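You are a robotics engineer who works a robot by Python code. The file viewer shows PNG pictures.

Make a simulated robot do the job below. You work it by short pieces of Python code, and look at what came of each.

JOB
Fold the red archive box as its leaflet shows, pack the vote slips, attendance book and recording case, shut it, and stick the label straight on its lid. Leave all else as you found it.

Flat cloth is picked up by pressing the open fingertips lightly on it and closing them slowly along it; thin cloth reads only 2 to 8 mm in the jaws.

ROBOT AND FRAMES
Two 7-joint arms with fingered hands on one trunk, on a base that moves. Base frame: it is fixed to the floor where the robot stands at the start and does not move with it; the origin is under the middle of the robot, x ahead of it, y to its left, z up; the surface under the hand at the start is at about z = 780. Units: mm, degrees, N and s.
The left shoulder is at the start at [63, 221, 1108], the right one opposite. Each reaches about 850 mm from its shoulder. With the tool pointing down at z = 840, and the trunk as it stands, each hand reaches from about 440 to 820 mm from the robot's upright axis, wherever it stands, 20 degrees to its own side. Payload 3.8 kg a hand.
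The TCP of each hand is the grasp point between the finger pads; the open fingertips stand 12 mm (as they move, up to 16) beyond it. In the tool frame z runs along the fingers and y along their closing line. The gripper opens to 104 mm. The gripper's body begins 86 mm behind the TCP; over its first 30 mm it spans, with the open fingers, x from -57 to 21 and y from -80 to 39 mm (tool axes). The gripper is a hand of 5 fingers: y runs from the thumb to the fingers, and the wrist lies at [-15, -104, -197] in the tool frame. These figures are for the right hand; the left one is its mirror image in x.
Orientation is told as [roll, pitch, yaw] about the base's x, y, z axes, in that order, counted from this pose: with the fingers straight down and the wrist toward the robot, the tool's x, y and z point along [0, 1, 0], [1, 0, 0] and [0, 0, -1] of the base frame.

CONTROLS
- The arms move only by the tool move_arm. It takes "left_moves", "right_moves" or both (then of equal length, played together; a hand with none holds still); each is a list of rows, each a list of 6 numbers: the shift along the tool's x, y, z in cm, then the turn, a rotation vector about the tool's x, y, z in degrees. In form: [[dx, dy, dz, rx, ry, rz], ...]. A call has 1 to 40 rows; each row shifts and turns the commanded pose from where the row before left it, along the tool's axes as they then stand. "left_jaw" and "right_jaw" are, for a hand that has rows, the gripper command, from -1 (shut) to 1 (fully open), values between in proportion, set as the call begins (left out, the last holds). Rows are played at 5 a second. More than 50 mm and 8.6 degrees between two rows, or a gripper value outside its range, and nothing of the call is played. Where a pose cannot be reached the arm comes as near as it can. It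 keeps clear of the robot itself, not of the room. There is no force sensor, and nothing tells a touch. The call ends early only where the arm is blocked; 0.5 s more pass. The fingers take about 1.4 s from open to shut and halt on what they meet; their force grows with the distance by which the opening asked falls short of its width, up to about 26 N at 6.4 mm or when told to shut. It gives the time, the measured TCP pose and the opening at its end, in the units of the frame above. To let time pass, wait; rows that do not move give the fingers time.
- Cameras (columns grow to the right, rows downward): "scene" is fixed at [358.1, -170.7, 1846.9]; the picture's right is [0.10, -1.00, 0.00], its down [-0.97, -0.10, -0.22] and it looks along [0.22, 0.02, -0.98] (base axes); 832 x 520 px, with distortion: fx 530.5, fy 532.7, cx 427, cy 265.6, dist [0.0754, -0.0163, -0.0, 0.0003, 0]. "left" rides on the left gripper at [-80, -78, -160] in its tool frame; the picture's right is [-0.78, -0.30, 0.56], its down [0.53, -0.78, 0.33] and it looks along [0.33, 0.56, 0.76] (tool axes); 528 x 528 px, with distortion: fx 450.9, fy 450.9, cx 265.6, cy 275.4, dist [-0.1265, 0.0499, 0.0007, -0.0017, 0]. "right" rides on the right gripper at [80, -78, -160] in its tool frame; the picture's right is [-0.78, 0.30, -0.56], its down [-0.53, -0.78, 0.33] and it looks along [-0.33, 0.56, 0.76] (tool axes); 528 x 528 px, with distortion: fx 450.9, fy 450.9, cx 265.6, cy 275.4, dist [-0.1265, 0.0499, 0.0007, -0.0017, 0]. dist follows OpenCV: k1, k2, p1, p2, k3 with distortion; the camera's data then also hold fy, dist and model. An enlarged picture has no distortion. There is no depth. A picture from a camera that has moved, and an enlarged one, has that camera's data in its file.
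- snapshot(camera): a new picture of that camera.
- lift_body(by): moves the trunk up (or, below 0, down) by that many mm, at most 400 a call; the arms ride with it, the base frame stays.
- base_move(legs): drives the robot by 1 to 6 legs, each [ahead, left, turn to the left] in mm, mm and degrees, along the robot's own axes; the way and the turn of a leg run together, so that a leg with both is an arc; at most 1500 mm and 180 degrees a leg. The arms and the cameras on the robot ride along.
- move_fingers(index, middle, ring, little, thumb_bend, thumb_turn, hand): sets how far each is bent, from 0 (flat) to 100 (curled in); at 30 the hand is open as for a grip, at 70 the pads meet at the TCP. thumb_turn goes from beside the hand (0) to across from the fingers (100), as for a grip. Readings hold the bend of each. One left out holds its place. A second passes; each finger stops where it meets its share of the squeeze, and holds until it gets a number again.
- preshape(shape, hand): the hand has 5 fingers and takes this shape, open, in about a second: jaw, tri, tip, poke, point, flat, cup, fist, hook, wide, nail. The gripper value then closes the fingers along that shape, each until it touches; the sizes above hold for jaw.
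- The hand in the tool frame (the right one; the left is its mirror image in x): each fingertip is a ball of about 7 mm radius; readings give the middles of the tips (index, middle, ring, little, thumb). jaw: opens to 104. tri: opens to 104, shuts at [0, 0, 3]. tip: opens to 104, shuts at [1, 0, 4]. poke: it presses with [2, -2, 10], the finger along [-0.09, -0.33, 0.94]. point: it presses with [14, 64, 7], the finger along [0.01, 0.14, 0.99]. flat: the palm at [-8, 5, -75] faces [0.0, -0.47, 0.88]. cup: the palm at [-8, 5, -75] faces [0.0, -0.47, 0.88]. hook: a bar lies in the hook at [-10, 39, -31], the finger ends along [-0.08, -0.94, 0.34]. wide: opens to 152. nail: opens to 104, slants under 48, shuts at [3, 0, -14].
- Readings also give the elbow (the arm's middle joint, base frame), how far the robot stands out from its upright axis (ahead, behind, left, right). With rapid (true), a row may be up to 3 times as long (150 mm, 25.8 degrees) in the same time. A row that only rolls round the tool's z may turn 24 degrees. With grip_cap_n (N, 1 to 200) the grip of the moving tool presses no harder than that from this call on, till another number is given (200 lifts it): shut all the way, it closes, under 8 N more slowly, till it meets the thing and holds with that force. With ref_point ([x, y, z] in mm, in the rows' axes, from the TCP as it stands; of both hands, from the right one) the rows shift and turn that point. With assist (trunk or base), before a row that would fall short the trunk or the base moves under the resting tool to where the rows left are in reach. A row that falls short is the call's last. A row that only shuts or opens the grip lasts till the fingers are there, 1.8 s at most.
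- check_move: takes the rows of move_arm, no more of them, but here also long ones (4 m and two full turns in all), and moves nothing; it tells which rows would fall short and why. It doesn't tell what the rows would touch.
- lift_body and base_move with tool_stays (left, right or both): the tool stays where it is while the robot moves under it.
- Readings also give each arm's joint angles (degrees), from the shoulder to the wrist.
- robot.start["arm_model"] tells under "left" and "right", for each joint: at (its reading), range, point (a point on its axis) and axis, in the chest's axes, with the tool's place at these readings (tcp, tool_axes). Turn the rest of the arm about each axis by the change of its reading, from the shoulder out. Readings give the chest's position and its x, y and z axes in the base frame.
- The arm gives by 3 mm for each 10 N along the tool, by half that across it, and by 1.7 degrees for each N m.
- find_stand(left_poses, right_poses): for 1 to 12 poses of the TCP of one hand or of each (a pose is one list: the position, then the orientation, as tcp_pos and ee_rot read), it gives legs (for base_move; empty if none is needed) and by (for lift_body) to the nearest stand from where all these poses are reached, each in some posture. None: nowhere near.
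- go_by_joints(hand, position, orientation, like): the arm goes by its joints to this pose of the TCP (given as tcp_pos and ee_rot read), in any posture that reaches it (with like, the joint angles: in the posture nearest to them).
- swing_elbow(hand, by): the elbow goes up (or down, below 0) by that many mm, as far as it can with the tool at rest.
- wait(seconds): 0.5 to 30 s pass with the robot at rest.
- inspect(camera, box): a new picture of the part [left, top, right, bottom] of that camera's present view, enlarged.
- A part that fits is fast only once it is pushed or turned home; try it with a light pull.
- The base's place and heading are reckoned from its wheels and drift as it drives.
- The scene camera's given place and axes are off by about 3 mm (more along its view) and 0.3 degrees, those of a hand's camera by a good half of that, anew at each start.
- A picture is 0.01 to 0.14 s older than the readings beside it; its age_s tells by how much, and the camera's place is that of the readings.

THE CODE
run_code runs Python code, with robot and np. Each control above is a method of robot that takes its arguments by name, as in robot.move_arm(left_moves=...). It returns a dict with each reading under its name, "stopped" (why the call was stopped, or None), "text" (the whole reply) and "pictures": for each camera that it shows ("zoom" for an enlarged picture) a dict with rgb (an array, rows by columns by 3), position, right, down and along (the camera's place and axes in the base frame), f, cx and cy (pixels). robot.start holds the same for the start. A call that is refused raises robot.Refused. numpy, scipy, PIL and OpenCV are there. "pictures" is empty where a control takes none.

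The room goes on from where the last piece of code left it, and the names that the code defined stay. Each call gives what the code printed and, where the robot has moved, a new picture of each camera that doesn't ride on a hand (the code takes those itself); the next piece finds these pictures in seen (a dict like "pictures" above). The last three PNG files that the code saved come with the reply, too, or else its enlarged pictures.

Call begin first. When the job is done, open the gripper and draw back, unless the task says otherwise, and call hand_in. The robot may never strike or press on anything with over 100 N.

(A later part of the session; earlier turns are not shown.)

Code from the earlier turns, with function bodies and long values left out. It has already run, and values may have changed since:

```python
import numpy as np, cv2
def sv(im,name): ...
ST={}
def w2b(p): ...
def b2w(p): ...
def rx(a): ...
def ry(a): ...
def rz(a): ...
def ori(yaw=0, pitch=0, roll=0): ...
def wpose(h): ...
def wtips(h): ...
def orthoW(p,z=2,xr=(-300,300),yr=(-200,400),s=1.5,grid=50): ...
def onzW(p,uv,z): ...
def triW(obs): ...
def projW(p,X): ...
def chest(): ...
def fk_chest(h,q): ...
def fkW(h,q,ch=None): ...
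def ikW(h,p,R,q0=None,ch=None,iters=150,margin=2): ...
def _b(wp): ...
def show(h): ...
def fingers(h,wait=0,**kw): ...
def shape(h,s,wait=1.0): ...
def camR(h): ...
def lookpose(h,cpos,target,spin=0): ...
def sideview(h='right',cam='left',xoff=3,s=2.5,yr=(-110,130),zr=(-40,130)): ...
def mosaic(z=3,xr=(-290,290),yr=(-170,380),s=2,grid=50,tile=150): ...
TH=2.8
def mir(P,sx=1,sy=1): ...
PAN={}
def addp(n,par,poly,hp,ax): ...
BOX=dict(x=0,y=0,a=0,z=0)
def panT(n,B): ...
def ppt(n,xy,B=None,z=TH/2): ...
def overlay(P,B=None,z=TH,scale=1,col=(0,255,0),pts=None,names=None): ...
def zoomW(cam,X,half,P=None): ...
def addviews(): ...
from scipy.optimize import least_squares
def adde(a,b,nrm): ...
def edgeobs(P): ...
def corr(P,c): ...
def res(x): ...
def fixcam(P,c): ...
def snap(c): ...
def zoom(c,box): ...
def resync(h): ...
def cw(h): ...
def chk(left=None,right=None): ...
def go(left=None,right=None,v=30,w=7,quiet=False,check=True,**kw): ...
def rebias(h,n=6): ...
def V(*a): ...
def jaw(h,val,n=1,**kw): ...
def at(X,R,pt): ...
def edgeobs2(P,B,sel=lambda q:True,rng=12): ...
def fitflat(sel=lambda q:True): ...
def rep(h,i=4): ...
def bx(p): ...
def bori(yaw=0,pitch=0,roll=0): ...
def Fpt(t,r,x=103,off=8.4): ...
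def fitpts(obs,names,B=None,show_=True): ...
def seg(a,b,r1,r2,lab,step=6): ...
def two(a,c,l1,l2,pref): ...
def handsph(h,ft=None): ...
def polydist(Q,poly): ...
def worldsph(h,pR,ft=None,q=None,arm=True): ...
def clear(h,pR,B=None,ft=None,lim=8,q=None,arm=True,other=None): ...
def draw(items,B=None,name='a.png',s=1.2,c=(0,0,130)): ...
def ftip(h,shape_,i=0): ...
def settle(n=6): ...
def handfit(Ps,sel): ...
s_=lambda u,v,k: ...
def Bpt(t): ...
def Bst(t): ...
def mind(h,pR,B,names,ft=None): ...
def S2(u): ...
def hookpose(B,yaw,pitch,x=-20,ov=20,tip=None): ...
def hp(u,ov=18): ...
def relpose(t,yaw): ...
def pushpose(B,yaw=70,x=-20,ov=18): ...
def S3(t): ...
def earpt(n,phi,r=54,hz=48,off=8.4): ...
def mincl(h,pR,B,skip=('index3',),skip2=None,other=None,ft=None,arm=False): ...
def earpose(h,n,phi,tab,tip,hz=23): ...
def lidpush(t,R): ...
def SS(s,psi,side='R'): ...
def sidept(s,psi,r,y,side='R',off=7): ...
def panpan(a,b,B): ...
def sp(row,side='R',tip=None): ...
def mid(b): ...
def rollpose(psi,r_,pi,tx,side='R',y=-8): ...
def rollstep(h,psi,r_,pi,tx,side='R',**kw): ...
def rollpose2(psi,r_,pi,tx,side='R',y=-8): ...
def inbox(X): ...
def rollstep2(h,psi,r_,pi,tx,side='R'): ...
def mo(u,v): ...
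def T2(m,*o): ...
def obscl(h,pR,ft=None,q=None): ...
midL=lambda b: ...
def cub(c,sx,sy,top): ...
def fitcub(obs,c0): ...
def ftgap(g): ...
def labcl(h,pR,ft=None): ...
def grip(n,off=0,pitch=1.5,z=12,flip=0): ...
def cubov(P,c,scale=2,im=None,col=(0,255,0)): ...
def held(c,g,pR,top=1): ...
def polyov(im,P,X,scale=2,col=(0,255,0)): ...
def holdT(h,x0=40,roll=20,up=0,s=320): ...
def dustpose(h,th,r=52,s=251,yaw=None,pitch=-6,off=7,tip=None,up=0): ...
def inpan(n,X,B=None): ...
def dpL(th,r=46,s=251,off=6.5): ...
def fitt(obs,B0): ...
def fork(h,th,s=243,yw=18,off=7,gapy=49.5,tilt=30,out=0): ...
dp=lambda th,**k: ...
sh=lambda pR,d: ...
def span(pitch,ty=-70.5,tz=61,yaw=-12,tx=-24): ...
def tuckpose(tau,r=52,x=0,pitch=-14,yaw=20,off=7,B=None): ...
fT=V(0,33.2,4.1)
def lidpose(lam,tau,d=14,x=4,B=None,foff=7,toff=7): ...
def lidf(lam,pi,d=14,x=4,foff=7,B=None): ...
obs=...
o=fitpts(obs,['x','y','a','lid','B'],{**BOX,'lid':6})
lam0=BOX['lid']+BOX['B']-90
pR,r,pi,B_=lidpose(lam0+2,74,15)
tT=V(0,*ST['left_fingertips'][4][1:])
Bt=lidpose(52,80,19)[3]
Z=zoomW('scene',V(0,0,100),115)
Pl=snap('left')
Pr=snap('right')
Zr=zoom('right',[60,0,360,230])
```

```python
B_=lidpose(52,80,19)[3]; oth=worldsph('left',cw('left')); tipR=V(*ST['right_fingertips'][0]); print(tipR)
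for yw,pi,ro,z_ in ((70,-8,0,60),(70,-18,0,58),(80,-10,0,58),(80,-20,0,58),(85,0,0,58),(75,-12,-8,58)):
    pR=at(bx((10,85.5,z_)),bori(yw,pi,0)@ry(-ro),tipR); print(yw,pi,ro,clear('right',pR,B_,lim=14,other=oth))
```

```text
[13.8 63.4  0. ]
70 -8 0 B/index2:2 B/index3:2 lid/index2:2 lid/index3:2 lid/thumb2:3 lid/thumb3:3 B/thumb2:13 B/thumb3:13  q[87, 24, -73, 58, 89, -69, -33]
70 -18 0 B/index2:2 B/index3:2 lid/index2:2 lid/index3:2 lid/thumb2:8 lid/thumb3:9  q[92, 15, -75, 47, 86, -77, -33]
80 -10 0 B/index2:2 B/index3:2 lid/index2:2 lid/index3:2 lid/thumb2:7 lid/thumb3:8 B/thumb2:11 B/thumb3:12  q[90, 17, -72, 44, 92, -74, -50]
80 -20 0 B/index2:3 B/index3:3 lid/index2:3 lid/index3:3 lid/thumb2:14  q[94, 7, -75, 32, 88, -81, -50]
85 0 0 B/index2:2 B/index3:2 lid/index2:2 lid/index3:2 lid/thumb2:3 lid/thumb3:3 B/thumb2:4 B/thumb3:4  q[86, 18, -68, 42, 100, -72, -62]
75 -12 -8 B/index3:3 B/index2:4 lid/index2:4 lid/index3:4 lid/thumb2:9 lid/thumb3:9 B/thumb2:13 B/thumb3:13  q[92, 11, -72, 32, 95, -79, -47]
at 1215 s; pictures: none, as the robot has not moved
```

```python
import inspect as _insp
Ps=snap('scene'); Pl=snap('left'); Pr=snap('right')
Bn=lidpose(52,81,19)[3]
print(Bn)
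print(wpose('left'),wpose('right')); print(ST['left_shape'],ST['right_shape'],ST['left_bend'],ST['right_bend'])
print(fT,tT)
Z=zoomW('scene',bx((0,0,80)),230)
sv(Z['rgb'],'a.png'); sv(Pl['rgb'],'b.png'); sv(Pr['rgb'],'c.png')
for k,v in PAN.items(): print(k,v)
```

```text
{'x': -2.2, 'y': 8.5, 'a': -7.1, 'z': 0, 'F': 85, 'B': 91.2, 'lid': 50.8, 'DR': 90, 'eFR': 90, 'eBR': 90, 'eFL': 90, 'eBL': 90, 'SR': 90, 'PR': 90, 'IR': 90, 'SL': 90, 'PL': 90, 'IL': 90, 'DL': 90, 'T': 81}
(array([ -3.9, -48.5, 152.6]), array([[-1. ,  0.1,  0.1],
       [ 0.1,  0.9,  0.4],
       [-0. ,  0.4, -0.9]])) (array([268.9, -41.3, 191.8]), array([[-0.5, -0.9,  0.2],
       [-0.9,  0.5, -0.1],
       [-0. , -0.2, -1. ]]))
fingers fingers [49.0, 49.0, 50.0, 50.0, 50.0, 100.0] [29.0, 100.0, 100.0, 100.0, 100.0, 93.0]
[ 0.  33.2  4.1] [  0.  -34.4   2.7]
base {'par': None, 'poly': array([[-119.3,  -75.5],
       [ 119.3,  -75.5],
       [ 119.3,   75.5],
       [-119.3,   75.5]]), 'hp': array([0. , 0. , 1.4]), 'ax': array([1., 0., 0.])}
F {'par': 'base', 'poly': array([[-116.3,  -75.5],
       [ 116.3,  -75.5],
       [ 116.3, -148.3],
       [  11. , -148.3],
       [   8. , -141. ],
       [   0. , -137.5],
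       [  -8. , -141. ],
       [ -11. , -148.3],
       [-116.3, -148.3]]), 'hp': array([  0. , -75.5,   1.4]), 'ax': array([-1.,  0.,  0.])}
B {'par': 'base', 'poly': array([[-116.3,   75.5],
       [ 116.3,   75.5],
       [ 116.3,  148.3],
       [-116.3,  148.3]]), 'hp': array([ 0. , 75.5,  1.4]), 'ax': array([1., 0., 0.])}
eFR {'par': 'F', 'poly': array([[ 116.3,  -78.7],
       [ 183. ,  -78.7],
       [ 187.2,  -82.7],
       [ 187.2, -130.5],
       [ 162. , -143.3],
       [ 116.3, -146.5]]), 'hp': array([116.3,   0. ,   1.4]), 'ax': array([ 0., -1.,  0.])}
eBR {'par': 'B', 'poly': array([[116.3,  78.7],
       [183. ,  78.7],
       [187.2,  82.7],
       [187.2, 130.5],
       [162. , 143.3],
       [116.3, 146.5]]), 'hp': array([116.3,   0. ,   1.4]), 'ax': array([ 0., -1.,  0.])}
SR {'par': 'base', 'poly': array([[119.3, -77. ],
       [192.8, -77. ],
       [192.8,  77. ],
       [119.3,  77. ]]), 'hp': array([119.3,   0. ,   1.4]), 'ax': array([ 0., -1.,  0.])}
PR {'par': 'SR', 'poly': array([[192.8, -72.8],
       [199. , -72.8],
       [199. ,  72.8],
       [192.8,  72.8]]), 'hp': array([192.8,   0. ,   1.4]), 'ax': array([ 0., -1.,  0.])}
IR {'par': 'PR', 'poly': array([[199. , -72.6],
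       [270. , -70. ],
       [270. , -54. ],
       [273. , -52. ],
       [273. , -27. ],
       [270. , -25. ],
       [270. ,  25. ],
       [273. ,  27. ],
       [273. ,  52. ],
       [270. ,  54. ],
       [270. ,  70. ],
       [199. ,  72.6]]), 'hp': array([199. ,   0. ,   1.4]), 'ax': array([ 0., -1.,  0.])}
eFL {'par': 'F', 'poly': array([[-116.3,  -78.7],
       [-183. ,  -78.7],
       [-187.2,  -82.7],
       [-187.2, -130.5],
       [-162. , -143.3],
       [-116.3, -146.5]]), 'hp': array([-116.3,    0. ,    1.4]), 'ax': array([0., 1., 0.])}
eBL {'par': 'B', 'poly': array([[-116.3,   78.7],
       [-183. ,   78.7],
       [-187.2,   82.7],
       [-187.2,  130.5],
       [-162. ,  143.3],
       [-116.3,  146.5]]), 'hp': array([-116.3,    0. ,    1.4]), 'ax': array([0., 1., 0.])}
SL {'par': 'base', 'poly': array([[-119.3,  -77. ],
       [-192.8,  -77. ],
       [-192.8,   77. ],
       [-119.3,   77. ]]), 'hp': array([-119.3,    0. ,    1.4]), 'ax': array([0., 1., 0.])}
PL {'par': 'SL', 'poly': array([[-192.8,  -72.8],
       [-199. ,  -72.8],
       [-199. ,   72.8],
       [-192.8,   72.8]]), 'hp': array([-192.8,    0. ,    1.4]), 'ax': array([0., 1., 0.])}
IL {'par': 'PL', 'poly': array([[-199. ,  -72.6],
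       [-270. ,  -70. ],
       [-270. ,  -54. ],
       [-273. ,  -52. ],
       [-273. ,  -27. ],
       [-270. ,  -25. ],
       [-270. ,   25. ],
       [-273. ,   27. ],
       [-273. ,   52. ],
       [-270. ,   54. ],
       [-270. ,   70. ],
       [-199. ,   72.6]]), 'hp': array([-199. ,    0. ,    1.4]), 'ax': array([0., 1., 0.])}
lid {'par': 'B', 'poly': array([[-108.8,  148.3],
       [ 108.8,  148.3],
       [ 108.8,  296.3],
       [-108.8,  296.3]]), 'hp': array([  0. , 148.3,   1.4]), 'ax': array([1., 0., 0.])}
DR {'par': 'lid', 'poly': array([[108.8, 151. ],
       [118.5, 152.5],
       [129. , 157.5],
       [140. , 166.5],
       [150. , 178.5],
       [161. , 194.5],
       [172. , 213.5],
       [172. , 267. ],
       [108.8, 289.5]]), 'hp': array([108.8,   0. ,   1.4]), 'ax': array([ 0., -1.,  0.])}
DL {'par': 'lid', 'poly': array([[-108.8,  151. ],
       [-118.5,  152.5],
       [-129. ,  157.5],
       [-140. ,  166.5],
       [-150. ,  178.5],
       [-161. ,  194.5],
       [-172. ,  213.5],
       [-172. ,  267. ],
       [-108.8,  289.5]]), 'hp': array([-108.8,    0. ,    1.4]), 'ax': array([0., 1., 0.])}
T {'par': 'lid', 'poly': array([[-103.5,  296.3],
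       [ 103.5,  296.3],
       [ 103.5,  341. ],
       [ 101. ,  352. ],
       [  93. ,  360. ],
       [  82. ,  363. ],
       [ -82. ,  363. ],
       [ -93. ,  360. ],
       [-101. ,  352. ],
       [-103.5,  341. ]]), 'hp': array([  0. , 296.3,   1.4]), 'ax': array([1., 0., 0.])}
at 1215 s; pictures: a.png, b.png, c.png
```

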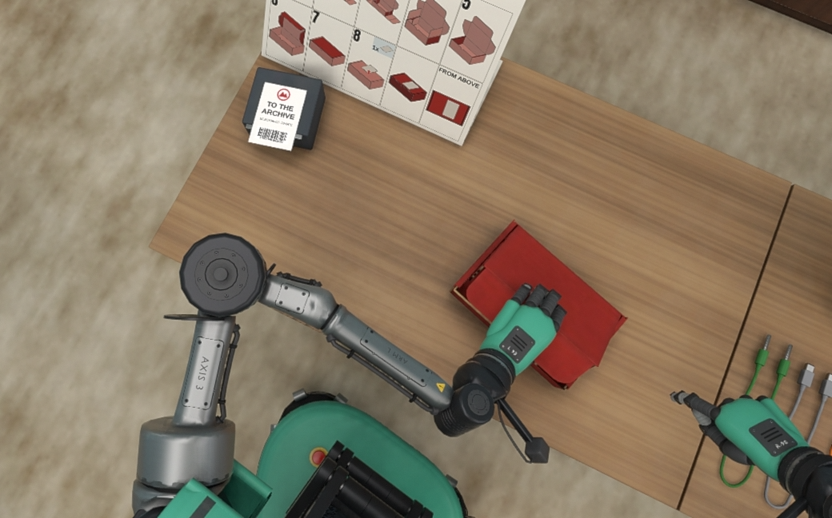

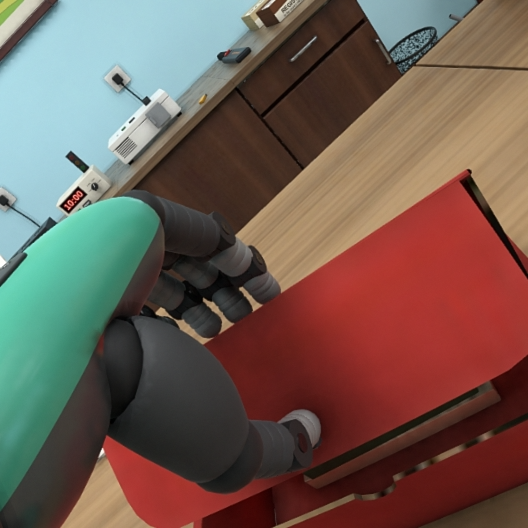

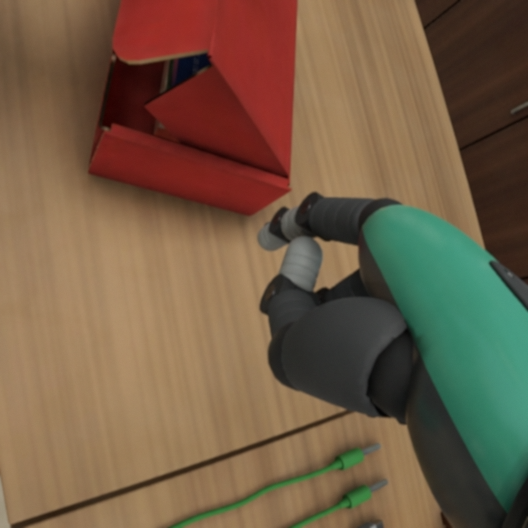

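```python
Bn=lidpose(52,81,19)[3]
oth=worldsph('left',cw('left'))
Rb=bori(77,-17)
wps=[at(bx((220,110,150)),Rb,tipR),at(bx((100,115,110)),Rb,tipR),at(bx((10,110,75)),Rb,tipR),at(bx((10,100,58)),Rb,tipR),at(bx((10,85.5,58)),Rb,tipR)]
print(ST['right_fingertips'])
ftR=np.array(ST['right_fingertips']) if np.array(ST['right_fingertips']).shape==(5,3) else None
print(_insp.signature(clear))
try: print(wtips('right'))
except Exception as e: print(e)
p,R=wpose('right'); ftR=(wtips('right')-p)@R; print(ftR)
for w_ in wps:
    print(w_[0],clear('right',w_,Bn,ftR,lim=25,other=oth))
print(chk(right=wps))
```

```text
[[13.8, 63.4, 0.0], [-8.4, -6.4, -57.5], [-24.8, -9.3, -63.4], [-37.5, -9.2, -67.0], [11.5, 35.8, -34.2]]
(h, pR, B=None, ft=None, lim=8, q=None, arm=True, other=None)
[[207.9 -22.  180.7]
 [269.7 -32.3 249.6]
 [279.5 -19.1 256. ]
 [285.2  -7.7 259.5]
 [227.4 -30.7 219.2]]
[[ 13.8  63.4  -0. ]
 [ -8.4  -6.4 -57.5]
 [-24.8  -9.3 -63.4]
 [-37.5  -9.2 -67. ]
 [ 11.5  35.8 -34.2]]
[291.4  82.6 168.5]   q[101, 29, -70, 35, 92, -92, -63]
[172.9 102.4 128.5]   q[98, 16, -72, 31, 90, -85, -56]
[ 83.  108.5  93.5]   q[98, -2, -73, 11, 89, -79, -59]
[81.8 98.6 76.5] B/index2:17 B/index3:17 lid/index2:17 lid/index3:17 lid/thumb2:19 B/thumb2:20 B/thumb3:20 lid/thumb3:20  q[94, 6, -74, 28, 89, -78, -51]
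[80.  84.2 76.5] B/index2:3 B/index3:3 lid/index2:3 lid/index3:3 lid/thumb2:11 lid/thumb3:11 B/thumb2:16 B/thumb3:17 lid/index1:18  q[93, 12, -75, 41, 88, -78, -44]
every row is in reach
at 1215 s; pictures: scene
```

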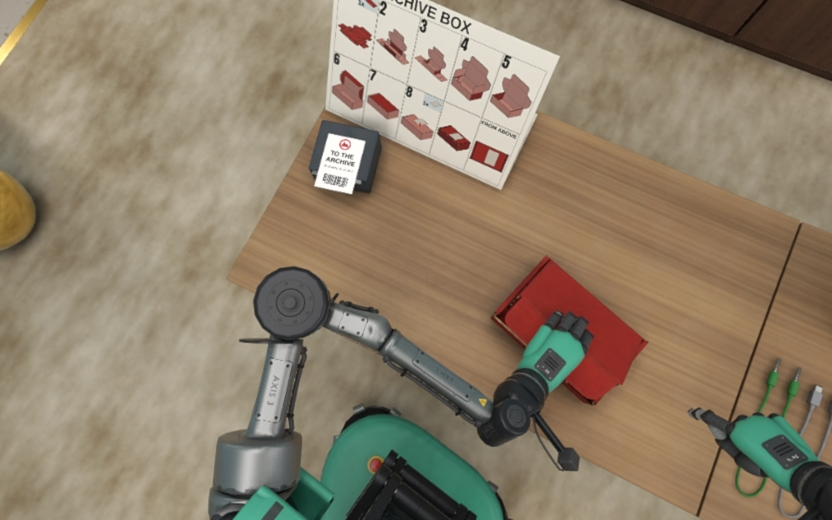

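```python
wps=[at(bx((220,100,150)),Rb,tipR),at(bx((110,108,100)),Rb,tipR),at(bx((40,104,65)),Rb,tipR),at(bx((10,98,58)),Rb,tipR)]
for w_ in wps: print(clear('right',w_,Bn,ftR,lim=20,other=oth))
go(right=wps,v=25,w=6)
Pr=snap('right'); Ps=snap('scene')
print(inbox(wtips('right')[0]))
sv(overlay(Pr,Bn,scale=2),'a.png')
Z=zoomW('scene',bx((0,20,80)),170,Ps); sv(overlay(Z,Bn),'b.png')
```

```text
q[99, 33, -70, 43, 92, -92, -60]
  q[96, 21, -72, 39, 91, -84, -54]
  q[94, 11, -74, 32, 89, -80, -51]
B/index2:15 B/index3:15 lid/index2:15 lid/index3:15 lid/thumb2:18 B/thumb2:19 lid/thumb3:19 B/thumb3:20  q[94, 7, -74, 30, 89, -78, -49]
right at [78.2 96.  77.8] err [-3.3 -0.6  1.3] rot err [-0.1 -0.2  0.1] q [ 93.   6. -72.  29.  87. -78. -50.]
[ 6.9 96.8 59.1]
at 1219 s; pictures: scene, a.png, b.png
```

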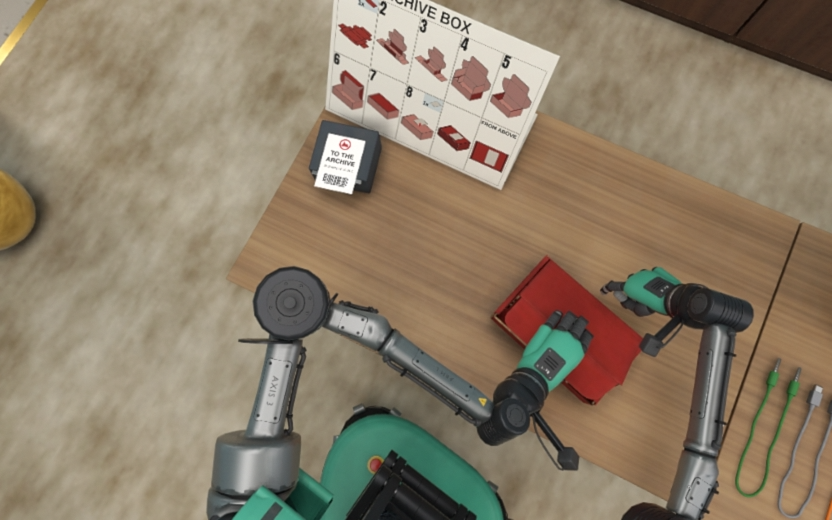

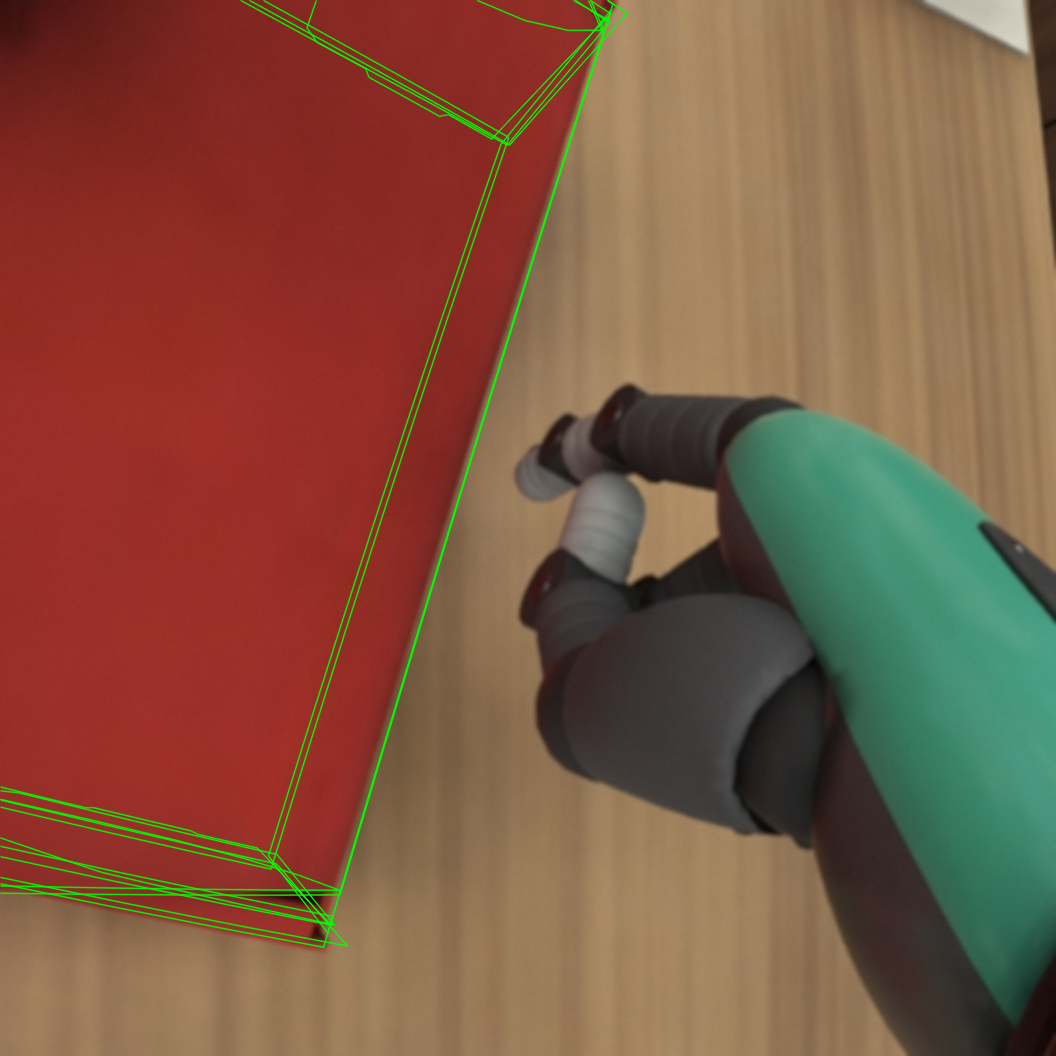

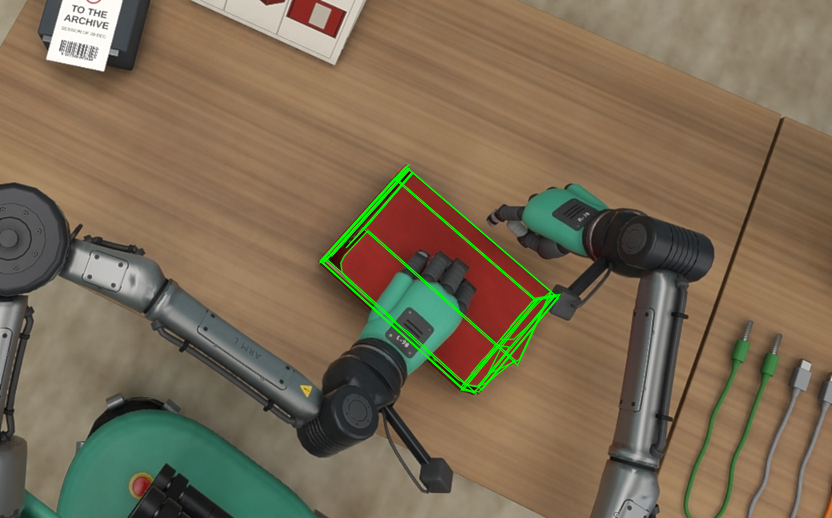

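```python
go(right=[at(bx((10,86.5,57)),Rb,tipR)],v=10)
print(inbox(wtips('right')[0]))
p,R=wpose('left'); ftL=(wtips('left')-p)@R; print(ftL)
othR=worldsph('right',cw('right'),ftR)
for lam,tau,d in [(52,81,19),(53,90,22),(55,100,26),(56,108,30),(56,110,36),(60,110,36),(64,110,36),(68,108,40),(72,106,42),(76,104,44)]:
    pR,r,pi,B=lidpose(lam,tau,d)
    tip=inbox(ppt('T',(0,363),B,0)); th=inbox(pR[0]+pR[1]@tT)
    print(lam,tau,d,'r',round(r,1),'pitch',round(pi,1),'tip',tip,'thumb',th,clear('left',pR,B,ftL,lim=10,other=othR))
```

```text
right at [78.8 83.9 76. ] err [-1.3 -1.3  0.5] rot err [ 0.1 -0.3  0. ] q [ 92.  12. -73.  40.  86. -78. -44.]
[ 9.  85.1 57.2]
[[ -5.6  33.4   4.1]
 [ 10.7  34.2   4.3]
 [ 28.6  34.3   0.5]
 [ 42.5  35.8 -11.9]
 [ -0.1 -31.6   2.4]]
52 81 19 r 51.2 pitch 21.7 tip [ -0.  -92.4 120.8] thumb [  4.  -85.8 136.5] T/thumb3:-1 lid/index3:0 lid/middle3:1 lid/ring3:3  q[109, 33, -103, 122, 31, -77, 95]
53 90 22 r 52.0 pitch 27.5 tip [ -0.  -85.5 110.8] thumb [  4.  -82.2 126.8] T/thumb3:-1 lid/index3:0 lid/middle3:1 lid/ring3:3 lid/index2:9 lid/little3:9  q[107, 32, -106, 123, 22, -79, 99]
55 100 26 r 53.8 pitch 34.6 tip [  0.  -76.7  99.2] thumb [  4.  -77.6 113.9] T/thumb3:-1 lid/index3:0 lid/middle3:1 lid/ring3:2 lid/index2:8 lid/little3:8 T/little2:10 T/little3:10 lid/little2:10  q[105, 32, -110, 124, 10, -81, 104]
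56 108 30 r 56.1 pitch 39.4 tip [ -0.  -68.5  93.2] thumb [  4.  -72.3 105.3] T/thumb3:-1 lid/index3:0 lid/middle3:1 lid/ring3:2 lid/index2:7 lid/little3:7 T/little2:8 T/little3:8 lid/little2:8  q[103, 31, -112, 124, 1, -83, 107]
56 110 36 r 54.8 pitch 35.3 tip [ -0.  -66.2  92.6] thumb [  4.  -70.1 105.8] T/thumb3:-2 lid/index3:0 lid/middle3:1 lid/ring3:2 lid/index2:8 lid/little3:8 lid/little2:10  q[104, 31, -110, 123, 7, -80, 105]
60 110 36 r 54.8 pitch 39.3 tip [ -0.  -67.2  82.7] thumb [  4.  -72.   95.7] T/thumb3:-2 lid/index3:0 lid/middle3:1 lid/ring3:2 lid/index2:8 lid/little3:8 lid/little2:10  q[102, 30, -113, 123, 0, -83, 108]
64 110 36 r 54.8 pitch 43.3 tip [  0.  -67.4  72.9] thumb [  4.  -73.1  85.4] T/thumb3:-2 lid/index3:0 lid/middle3:1 lid/ring3:2 F/thumb3:8 lid/index2:8 lid/little3:8 lid/little2:10  q[100, 29, -116, 123, -7, -86, 111]
68 108 40 r 50.9 pitch 40.7 tip [ -0.  -69.3  63.2] thumb [  4.  -75.2  79.4] T/thumb3:-2 lid/index3:0 lid/middle3:1 F/thumb3:2 lid/ring3:3 F/thumb2:10 lid/index2:10 lid/little3:10  q[100, 29, -115, 122, -4, -84, 110]
72 106 42 r 47.8 pitch 40.1 tip [  0.  -70.5  53.3] thumb [  4.  -76.8  72.4] F/thumb3:-3 T/thumb3:-2 lid/index3:0 lid/middle3:1 lid/ring3:3 F/thumb2:7  q[99, 29, -115, 122, -4, -84, 110]
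76 104 44 r 44.3 pitch 39.4 tip [  0.  -71.   43.3] thumb [  4.  -78.   65.7] F/thumb3:-5 T/thumb3:-2 lid/index3:0 lid/middle3:1 lid/ring3:3 F/thumb2:7  q[99, 29, -116, 121, -4, -84, 111]
at 1220 s; pictures: scene
```

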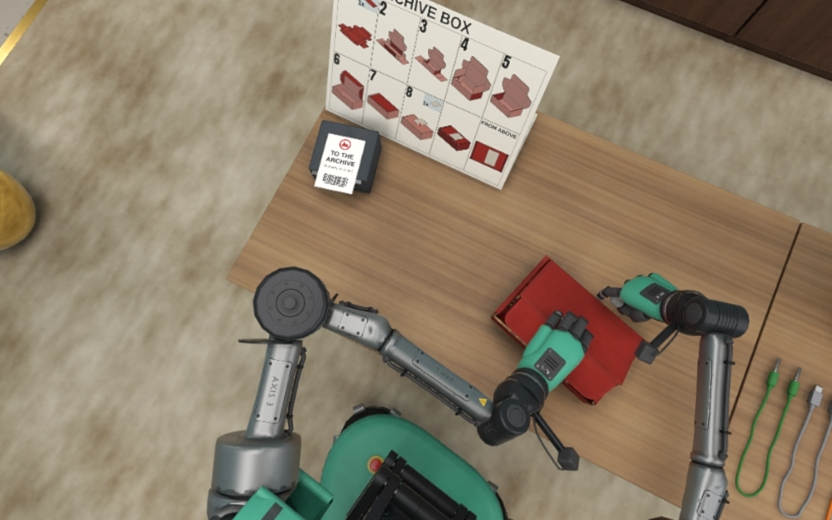

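```python
seq=[(52.5,86,20.5),(53,90,22),(54,95,25),(55,100,28),(56,105,31),(56,108,34)]
go(left=[lidpose(*s)[0] for s in seq],v=12,w=3)
Bn=lidpose(*seq[-1])[3]
print(ST['left_bend'],inbox(wtips('left')),inbox(wtips('right')[0]))
Pl=snap('left'); Pr=snap('right'); Ps=snap('scene')
sv(overlay(Pl,Bn,scale=2,names=['T','lid','F']),'a.png'); sv(overlay(Pr,Bn,scale=2,names=['lid','B','SR']),'b.png')
Z=zoomW('scene',bx((0,0,80)),130,Ps); sv(overlay(Z,Bn,names=['lid','B','SR','SL','F']),'c.png')
```

```text
left at [ -2.6 -38.3 128.1] err [ 1.2 -1.3 -0.9] rot err [ 0.  -0.3 -0.3] q [ 104.   31. -110.  123.    8.  -81.  105.]
[50.0, 50.0, 50.0, 50.0, 50.0, 100.0] [[ 11.4 -17.2 144.3]
 [ -6.  -16.8 143.7]
 [-23.2 -18.1 147.5]
 [-37.2 -23.9 158.4]
 [  5.3 -70.  108.3]] [ 8.7 85.  57.7]
at 1221 s; pictures: scene, a.png, b.png, c.png
```

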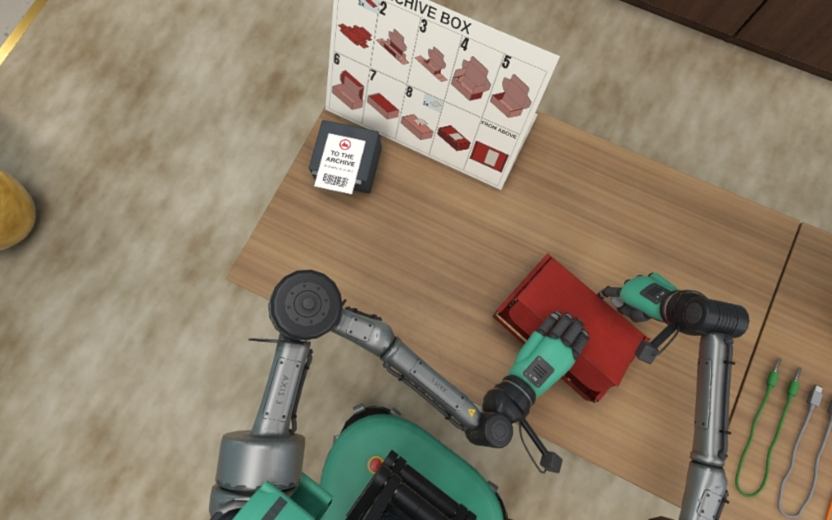

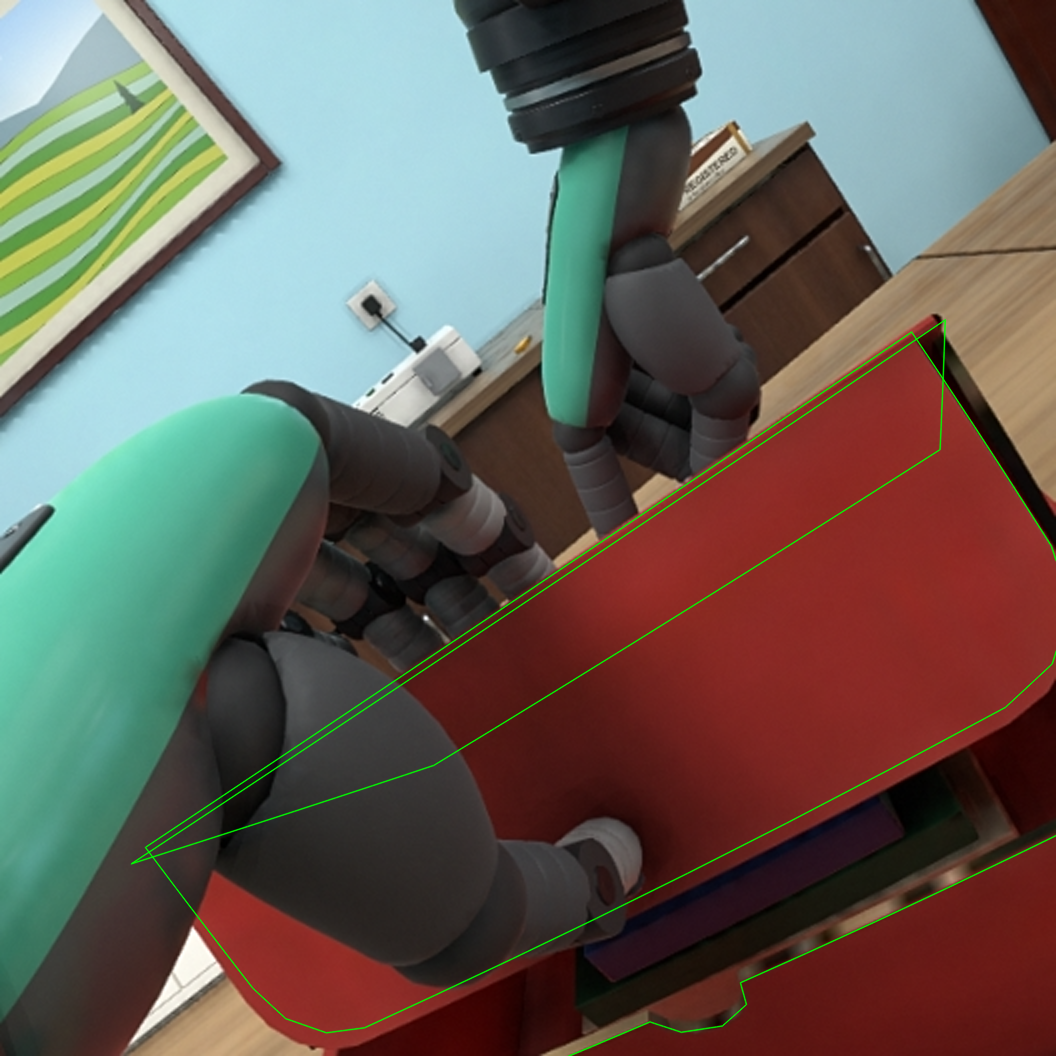

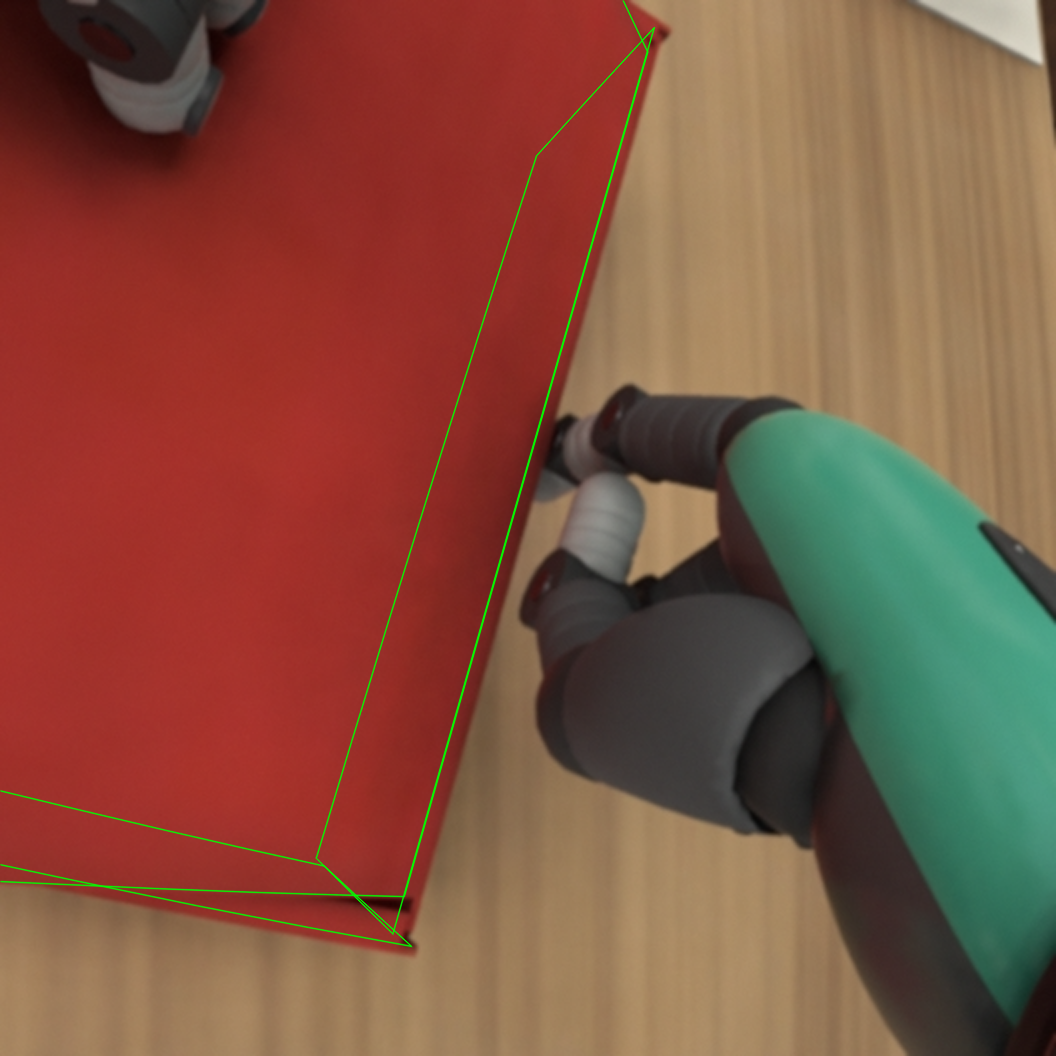

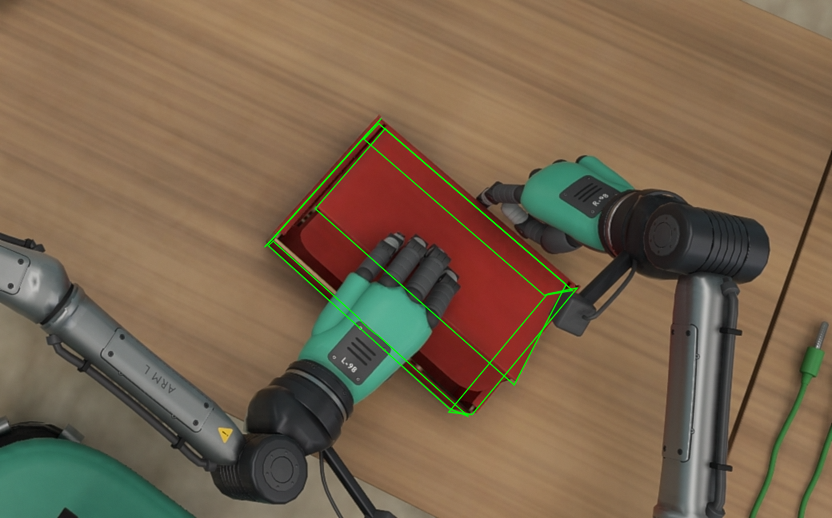

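```python
def fitedge(obs,names,B):
    # obs: (P,uv,panel,xy0,xy1,z): pixel lies on the edge
    def f(x):
        b={**B,**dict(zip(names,x))}; o=[]
        for P,uv,n,a,c,z in obs:
            X=np.array([ppt(n,np.array(a)*(1-t)+np.array(c)*t,b,z) for t in np.linspace(0,1,60)])
            U=projW(P,X); d=np.linalg.norm(U-np.array(uv),axis=1); i=min(max(d.argmin(),1),58)
            t=U[i+1]-U[i-1]; t/=np.linalg.norm(t); e=(np.array(uv)-U[i]); 
            o.append((e[0]*t[1]-e[1]*t[0])/P['f']*np.linalg.norm(b2w(P['position'])-X[i]))
        return np.array(o)
    s=least_squares(f,[B[n] for n in names],diff_step=1e-3); out=dict(zip(names,[round(float(t),1) for t in s.x])); print(out,s.fun); return out
from PIL import Image
im=Image.fromarray(Pl['rgb']).resize((1056,1056),Image.BICUBIC); sv(np.array(im),'a.png')
Z=zoom('left',(250,330,528,528)); sv(Z['rgb'],'b.png'); print(Z['rgb'].shape)
```

```text
(528, 528, 3)
at 1221 s; pictures: a.png, b.png
```

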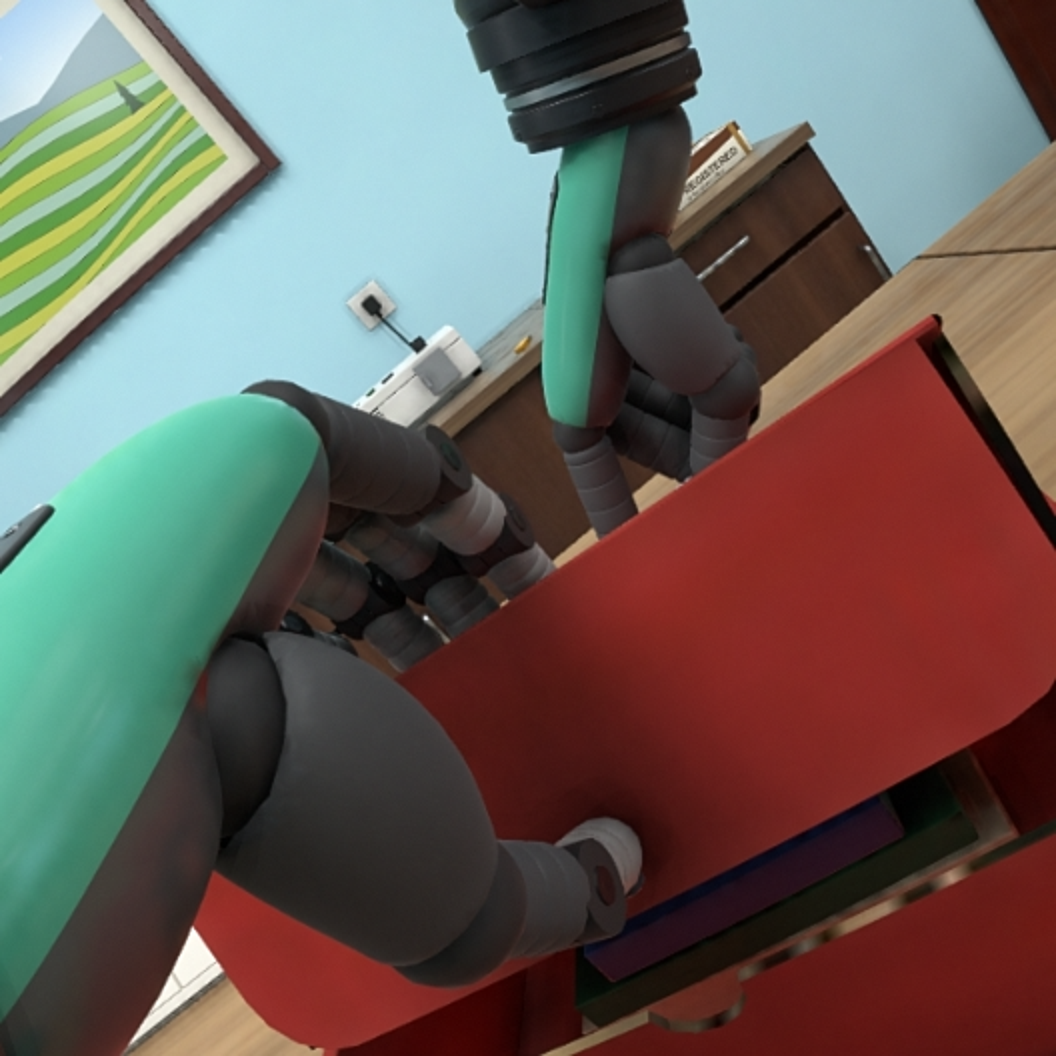

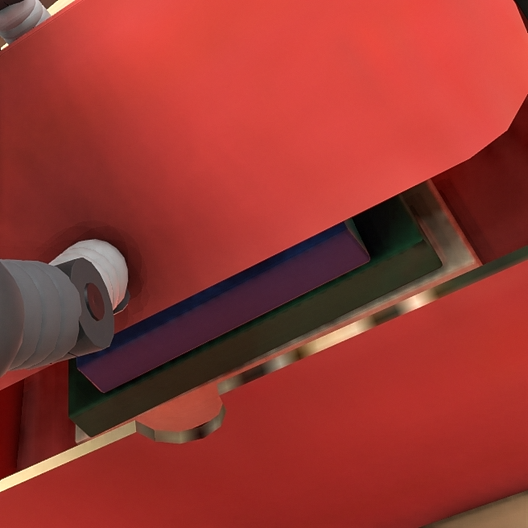

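```python
obs=[(Pl,s_(935,316,2),'lid',(108.8,296.3),0),
(Pl,s_(1010,722,2),'T',(82,363),0),(Pl,s_(335,1049,2),'T',(-82,363),0),
(Pl,s_(650,1020,2),'F',(-11,-148.3),0),(Pl,s_(742,981,2),'F',(11,-148.3),0),
(Pr,s_(414,954,2),'B',(116.3,148.3),0),(Pr,s_(668,33,2),'B',(-116.3,148.3),0)]
o=fitpts(obs,['x','y','a','lid','T','F'],Bn)
B2={**Bn,**o}
def rel(B,X): return (X-V(B['x'],B['y'],0))@rz(B['a'])
print('tip outer',rel(B2,ppt('T',(0,363),B2,0)),'F inner top',rel(B2,ppt('F',(20,-148.3),B2,2.8)))
sv(overlay(Pl,B2,z=0,scale=2,names=['T','lid','F']),'a.png')
```

```text
{'x': -1.7, 'y': 10.5, 'a': -7.3, 'lid': 54.7, 'T': 99.3, 'F': 85.9} res mm [-0.8 -2.4  1.   0.4  1.4  0.9 -0.1  0.  -0.5  0.1 -0.6 -3.2  0.4  1.9]
tip outer [  0.  -77.8  97.2] F inner top [ 20.  -79.3  74.1]
at 1221 s; pictures: a.png
```

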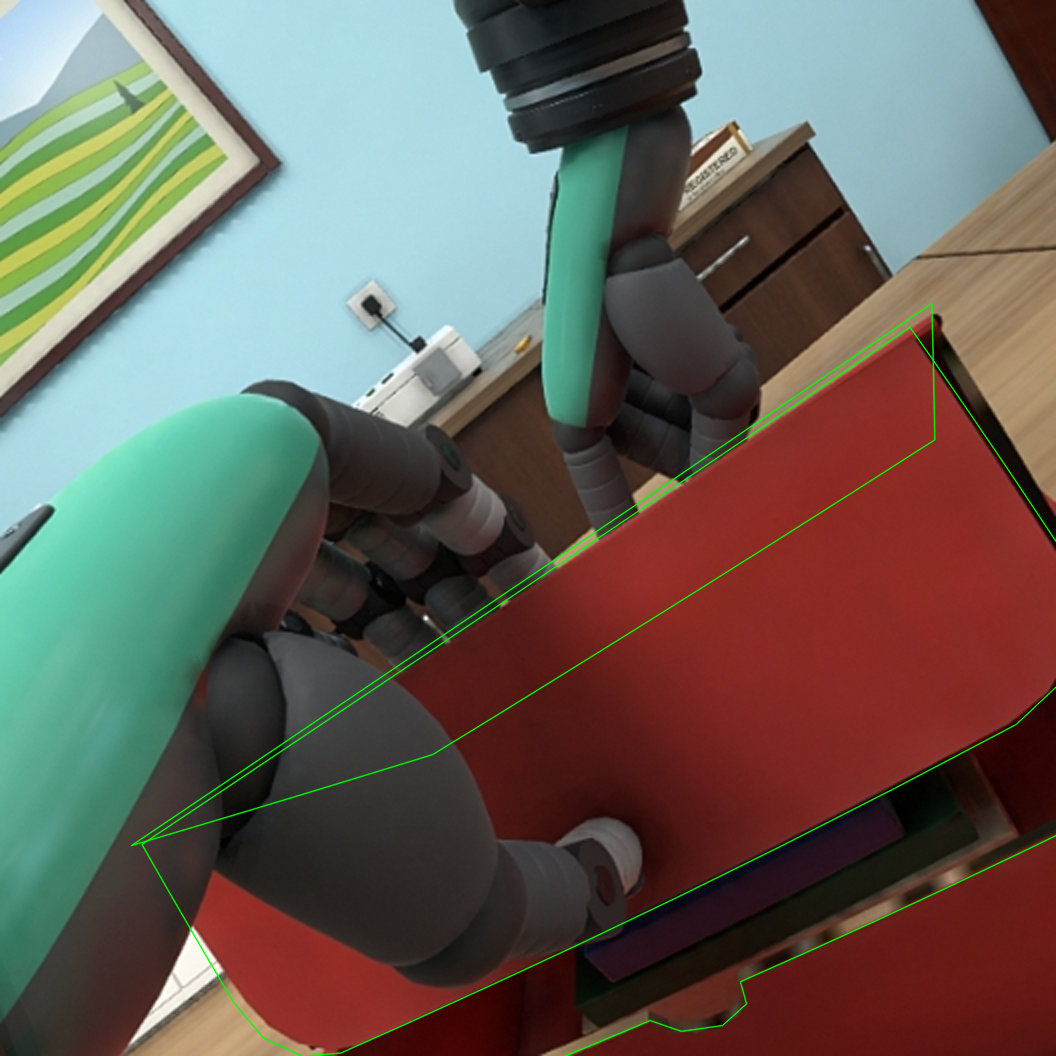

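```python
BOX.update(x=-1.8,y=10.8,a=-7.3,F=85.9)
seq=[(57,110,37),(58,113,40),(60,115,42)]
for s in seq:
    pR,r,pi,B=lidpose(*s); print(s,round(r,1),round(pi,1),clear('left',pR,B,ftL,lim=8,other=othR))
go(left=[lidpose(*s)[0] for s in seq],v=10,w=3)
Bn=lidpose(*seq[-1])[3]
print(ST['left_bend'],inbox(wtips('left')),inbox(wtips('right')[0]))
Pl=snap('left'); Ps=snap('scene')
sv(overlay(Pl,Bn,z=0,scale=2,names=['T','F']),'a.png')
Z1=zoomW('scene',bx((-90,-65,90)),25,Ps); Z2=zoomW('scene',bx((90,-65,90)),25,Ps)
sv(np.vstack([Z1['rgb'],overlay(Z1,Bn,z=0,names=['T','F'])]),'b.png'); sv(np.vstack([Z2['rgb'],overlay(Z2,Bn,z=0,names=['T','F'])]),'c.png')
```

```text
(57, 110, 37) 54.3 35.3 T/thumb3:-2 lid/index3:0 lid/middle3:1 lid/ring3:2  q[104, 31, -110, 122, 7, -80, 105]
(58, 113, 40) 55.0 36.4 T/thumb3:-2 lid/index3:0 lid/middle3:1 lid/ring3:2  q[103, 31, -111, 122, 5, -80, 106]
(60, 115, 42) 55.6 38.5 T/thumb3:-2 lid/index3:0 lid/middle3:1 lid/ring3:2  q[102, 30, -112, 121, 1, -81, 108]
left at [ -1.7 -33.8 117.6] err [ 1.5 -2.2  0.6] rot err [-0.4 -0.  -0.1] q [ 102.   30. -112.  122.    2.  -81.  107.]
[50.0, 50.0, 50.0, 50.0, 50.0, 100.0] [[ 11.8 -15.7 135.2]
 [ -5.7 -15.3 134.6]
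 [-22.8 -16.8 138.4]
 [-36.7 -23.3 149. ]
 [  6.  -68.4  96.3]] [ 9.3 83.5 57.9]
at 1222 s; pictures: scene, a.png, b.png, c.png
```

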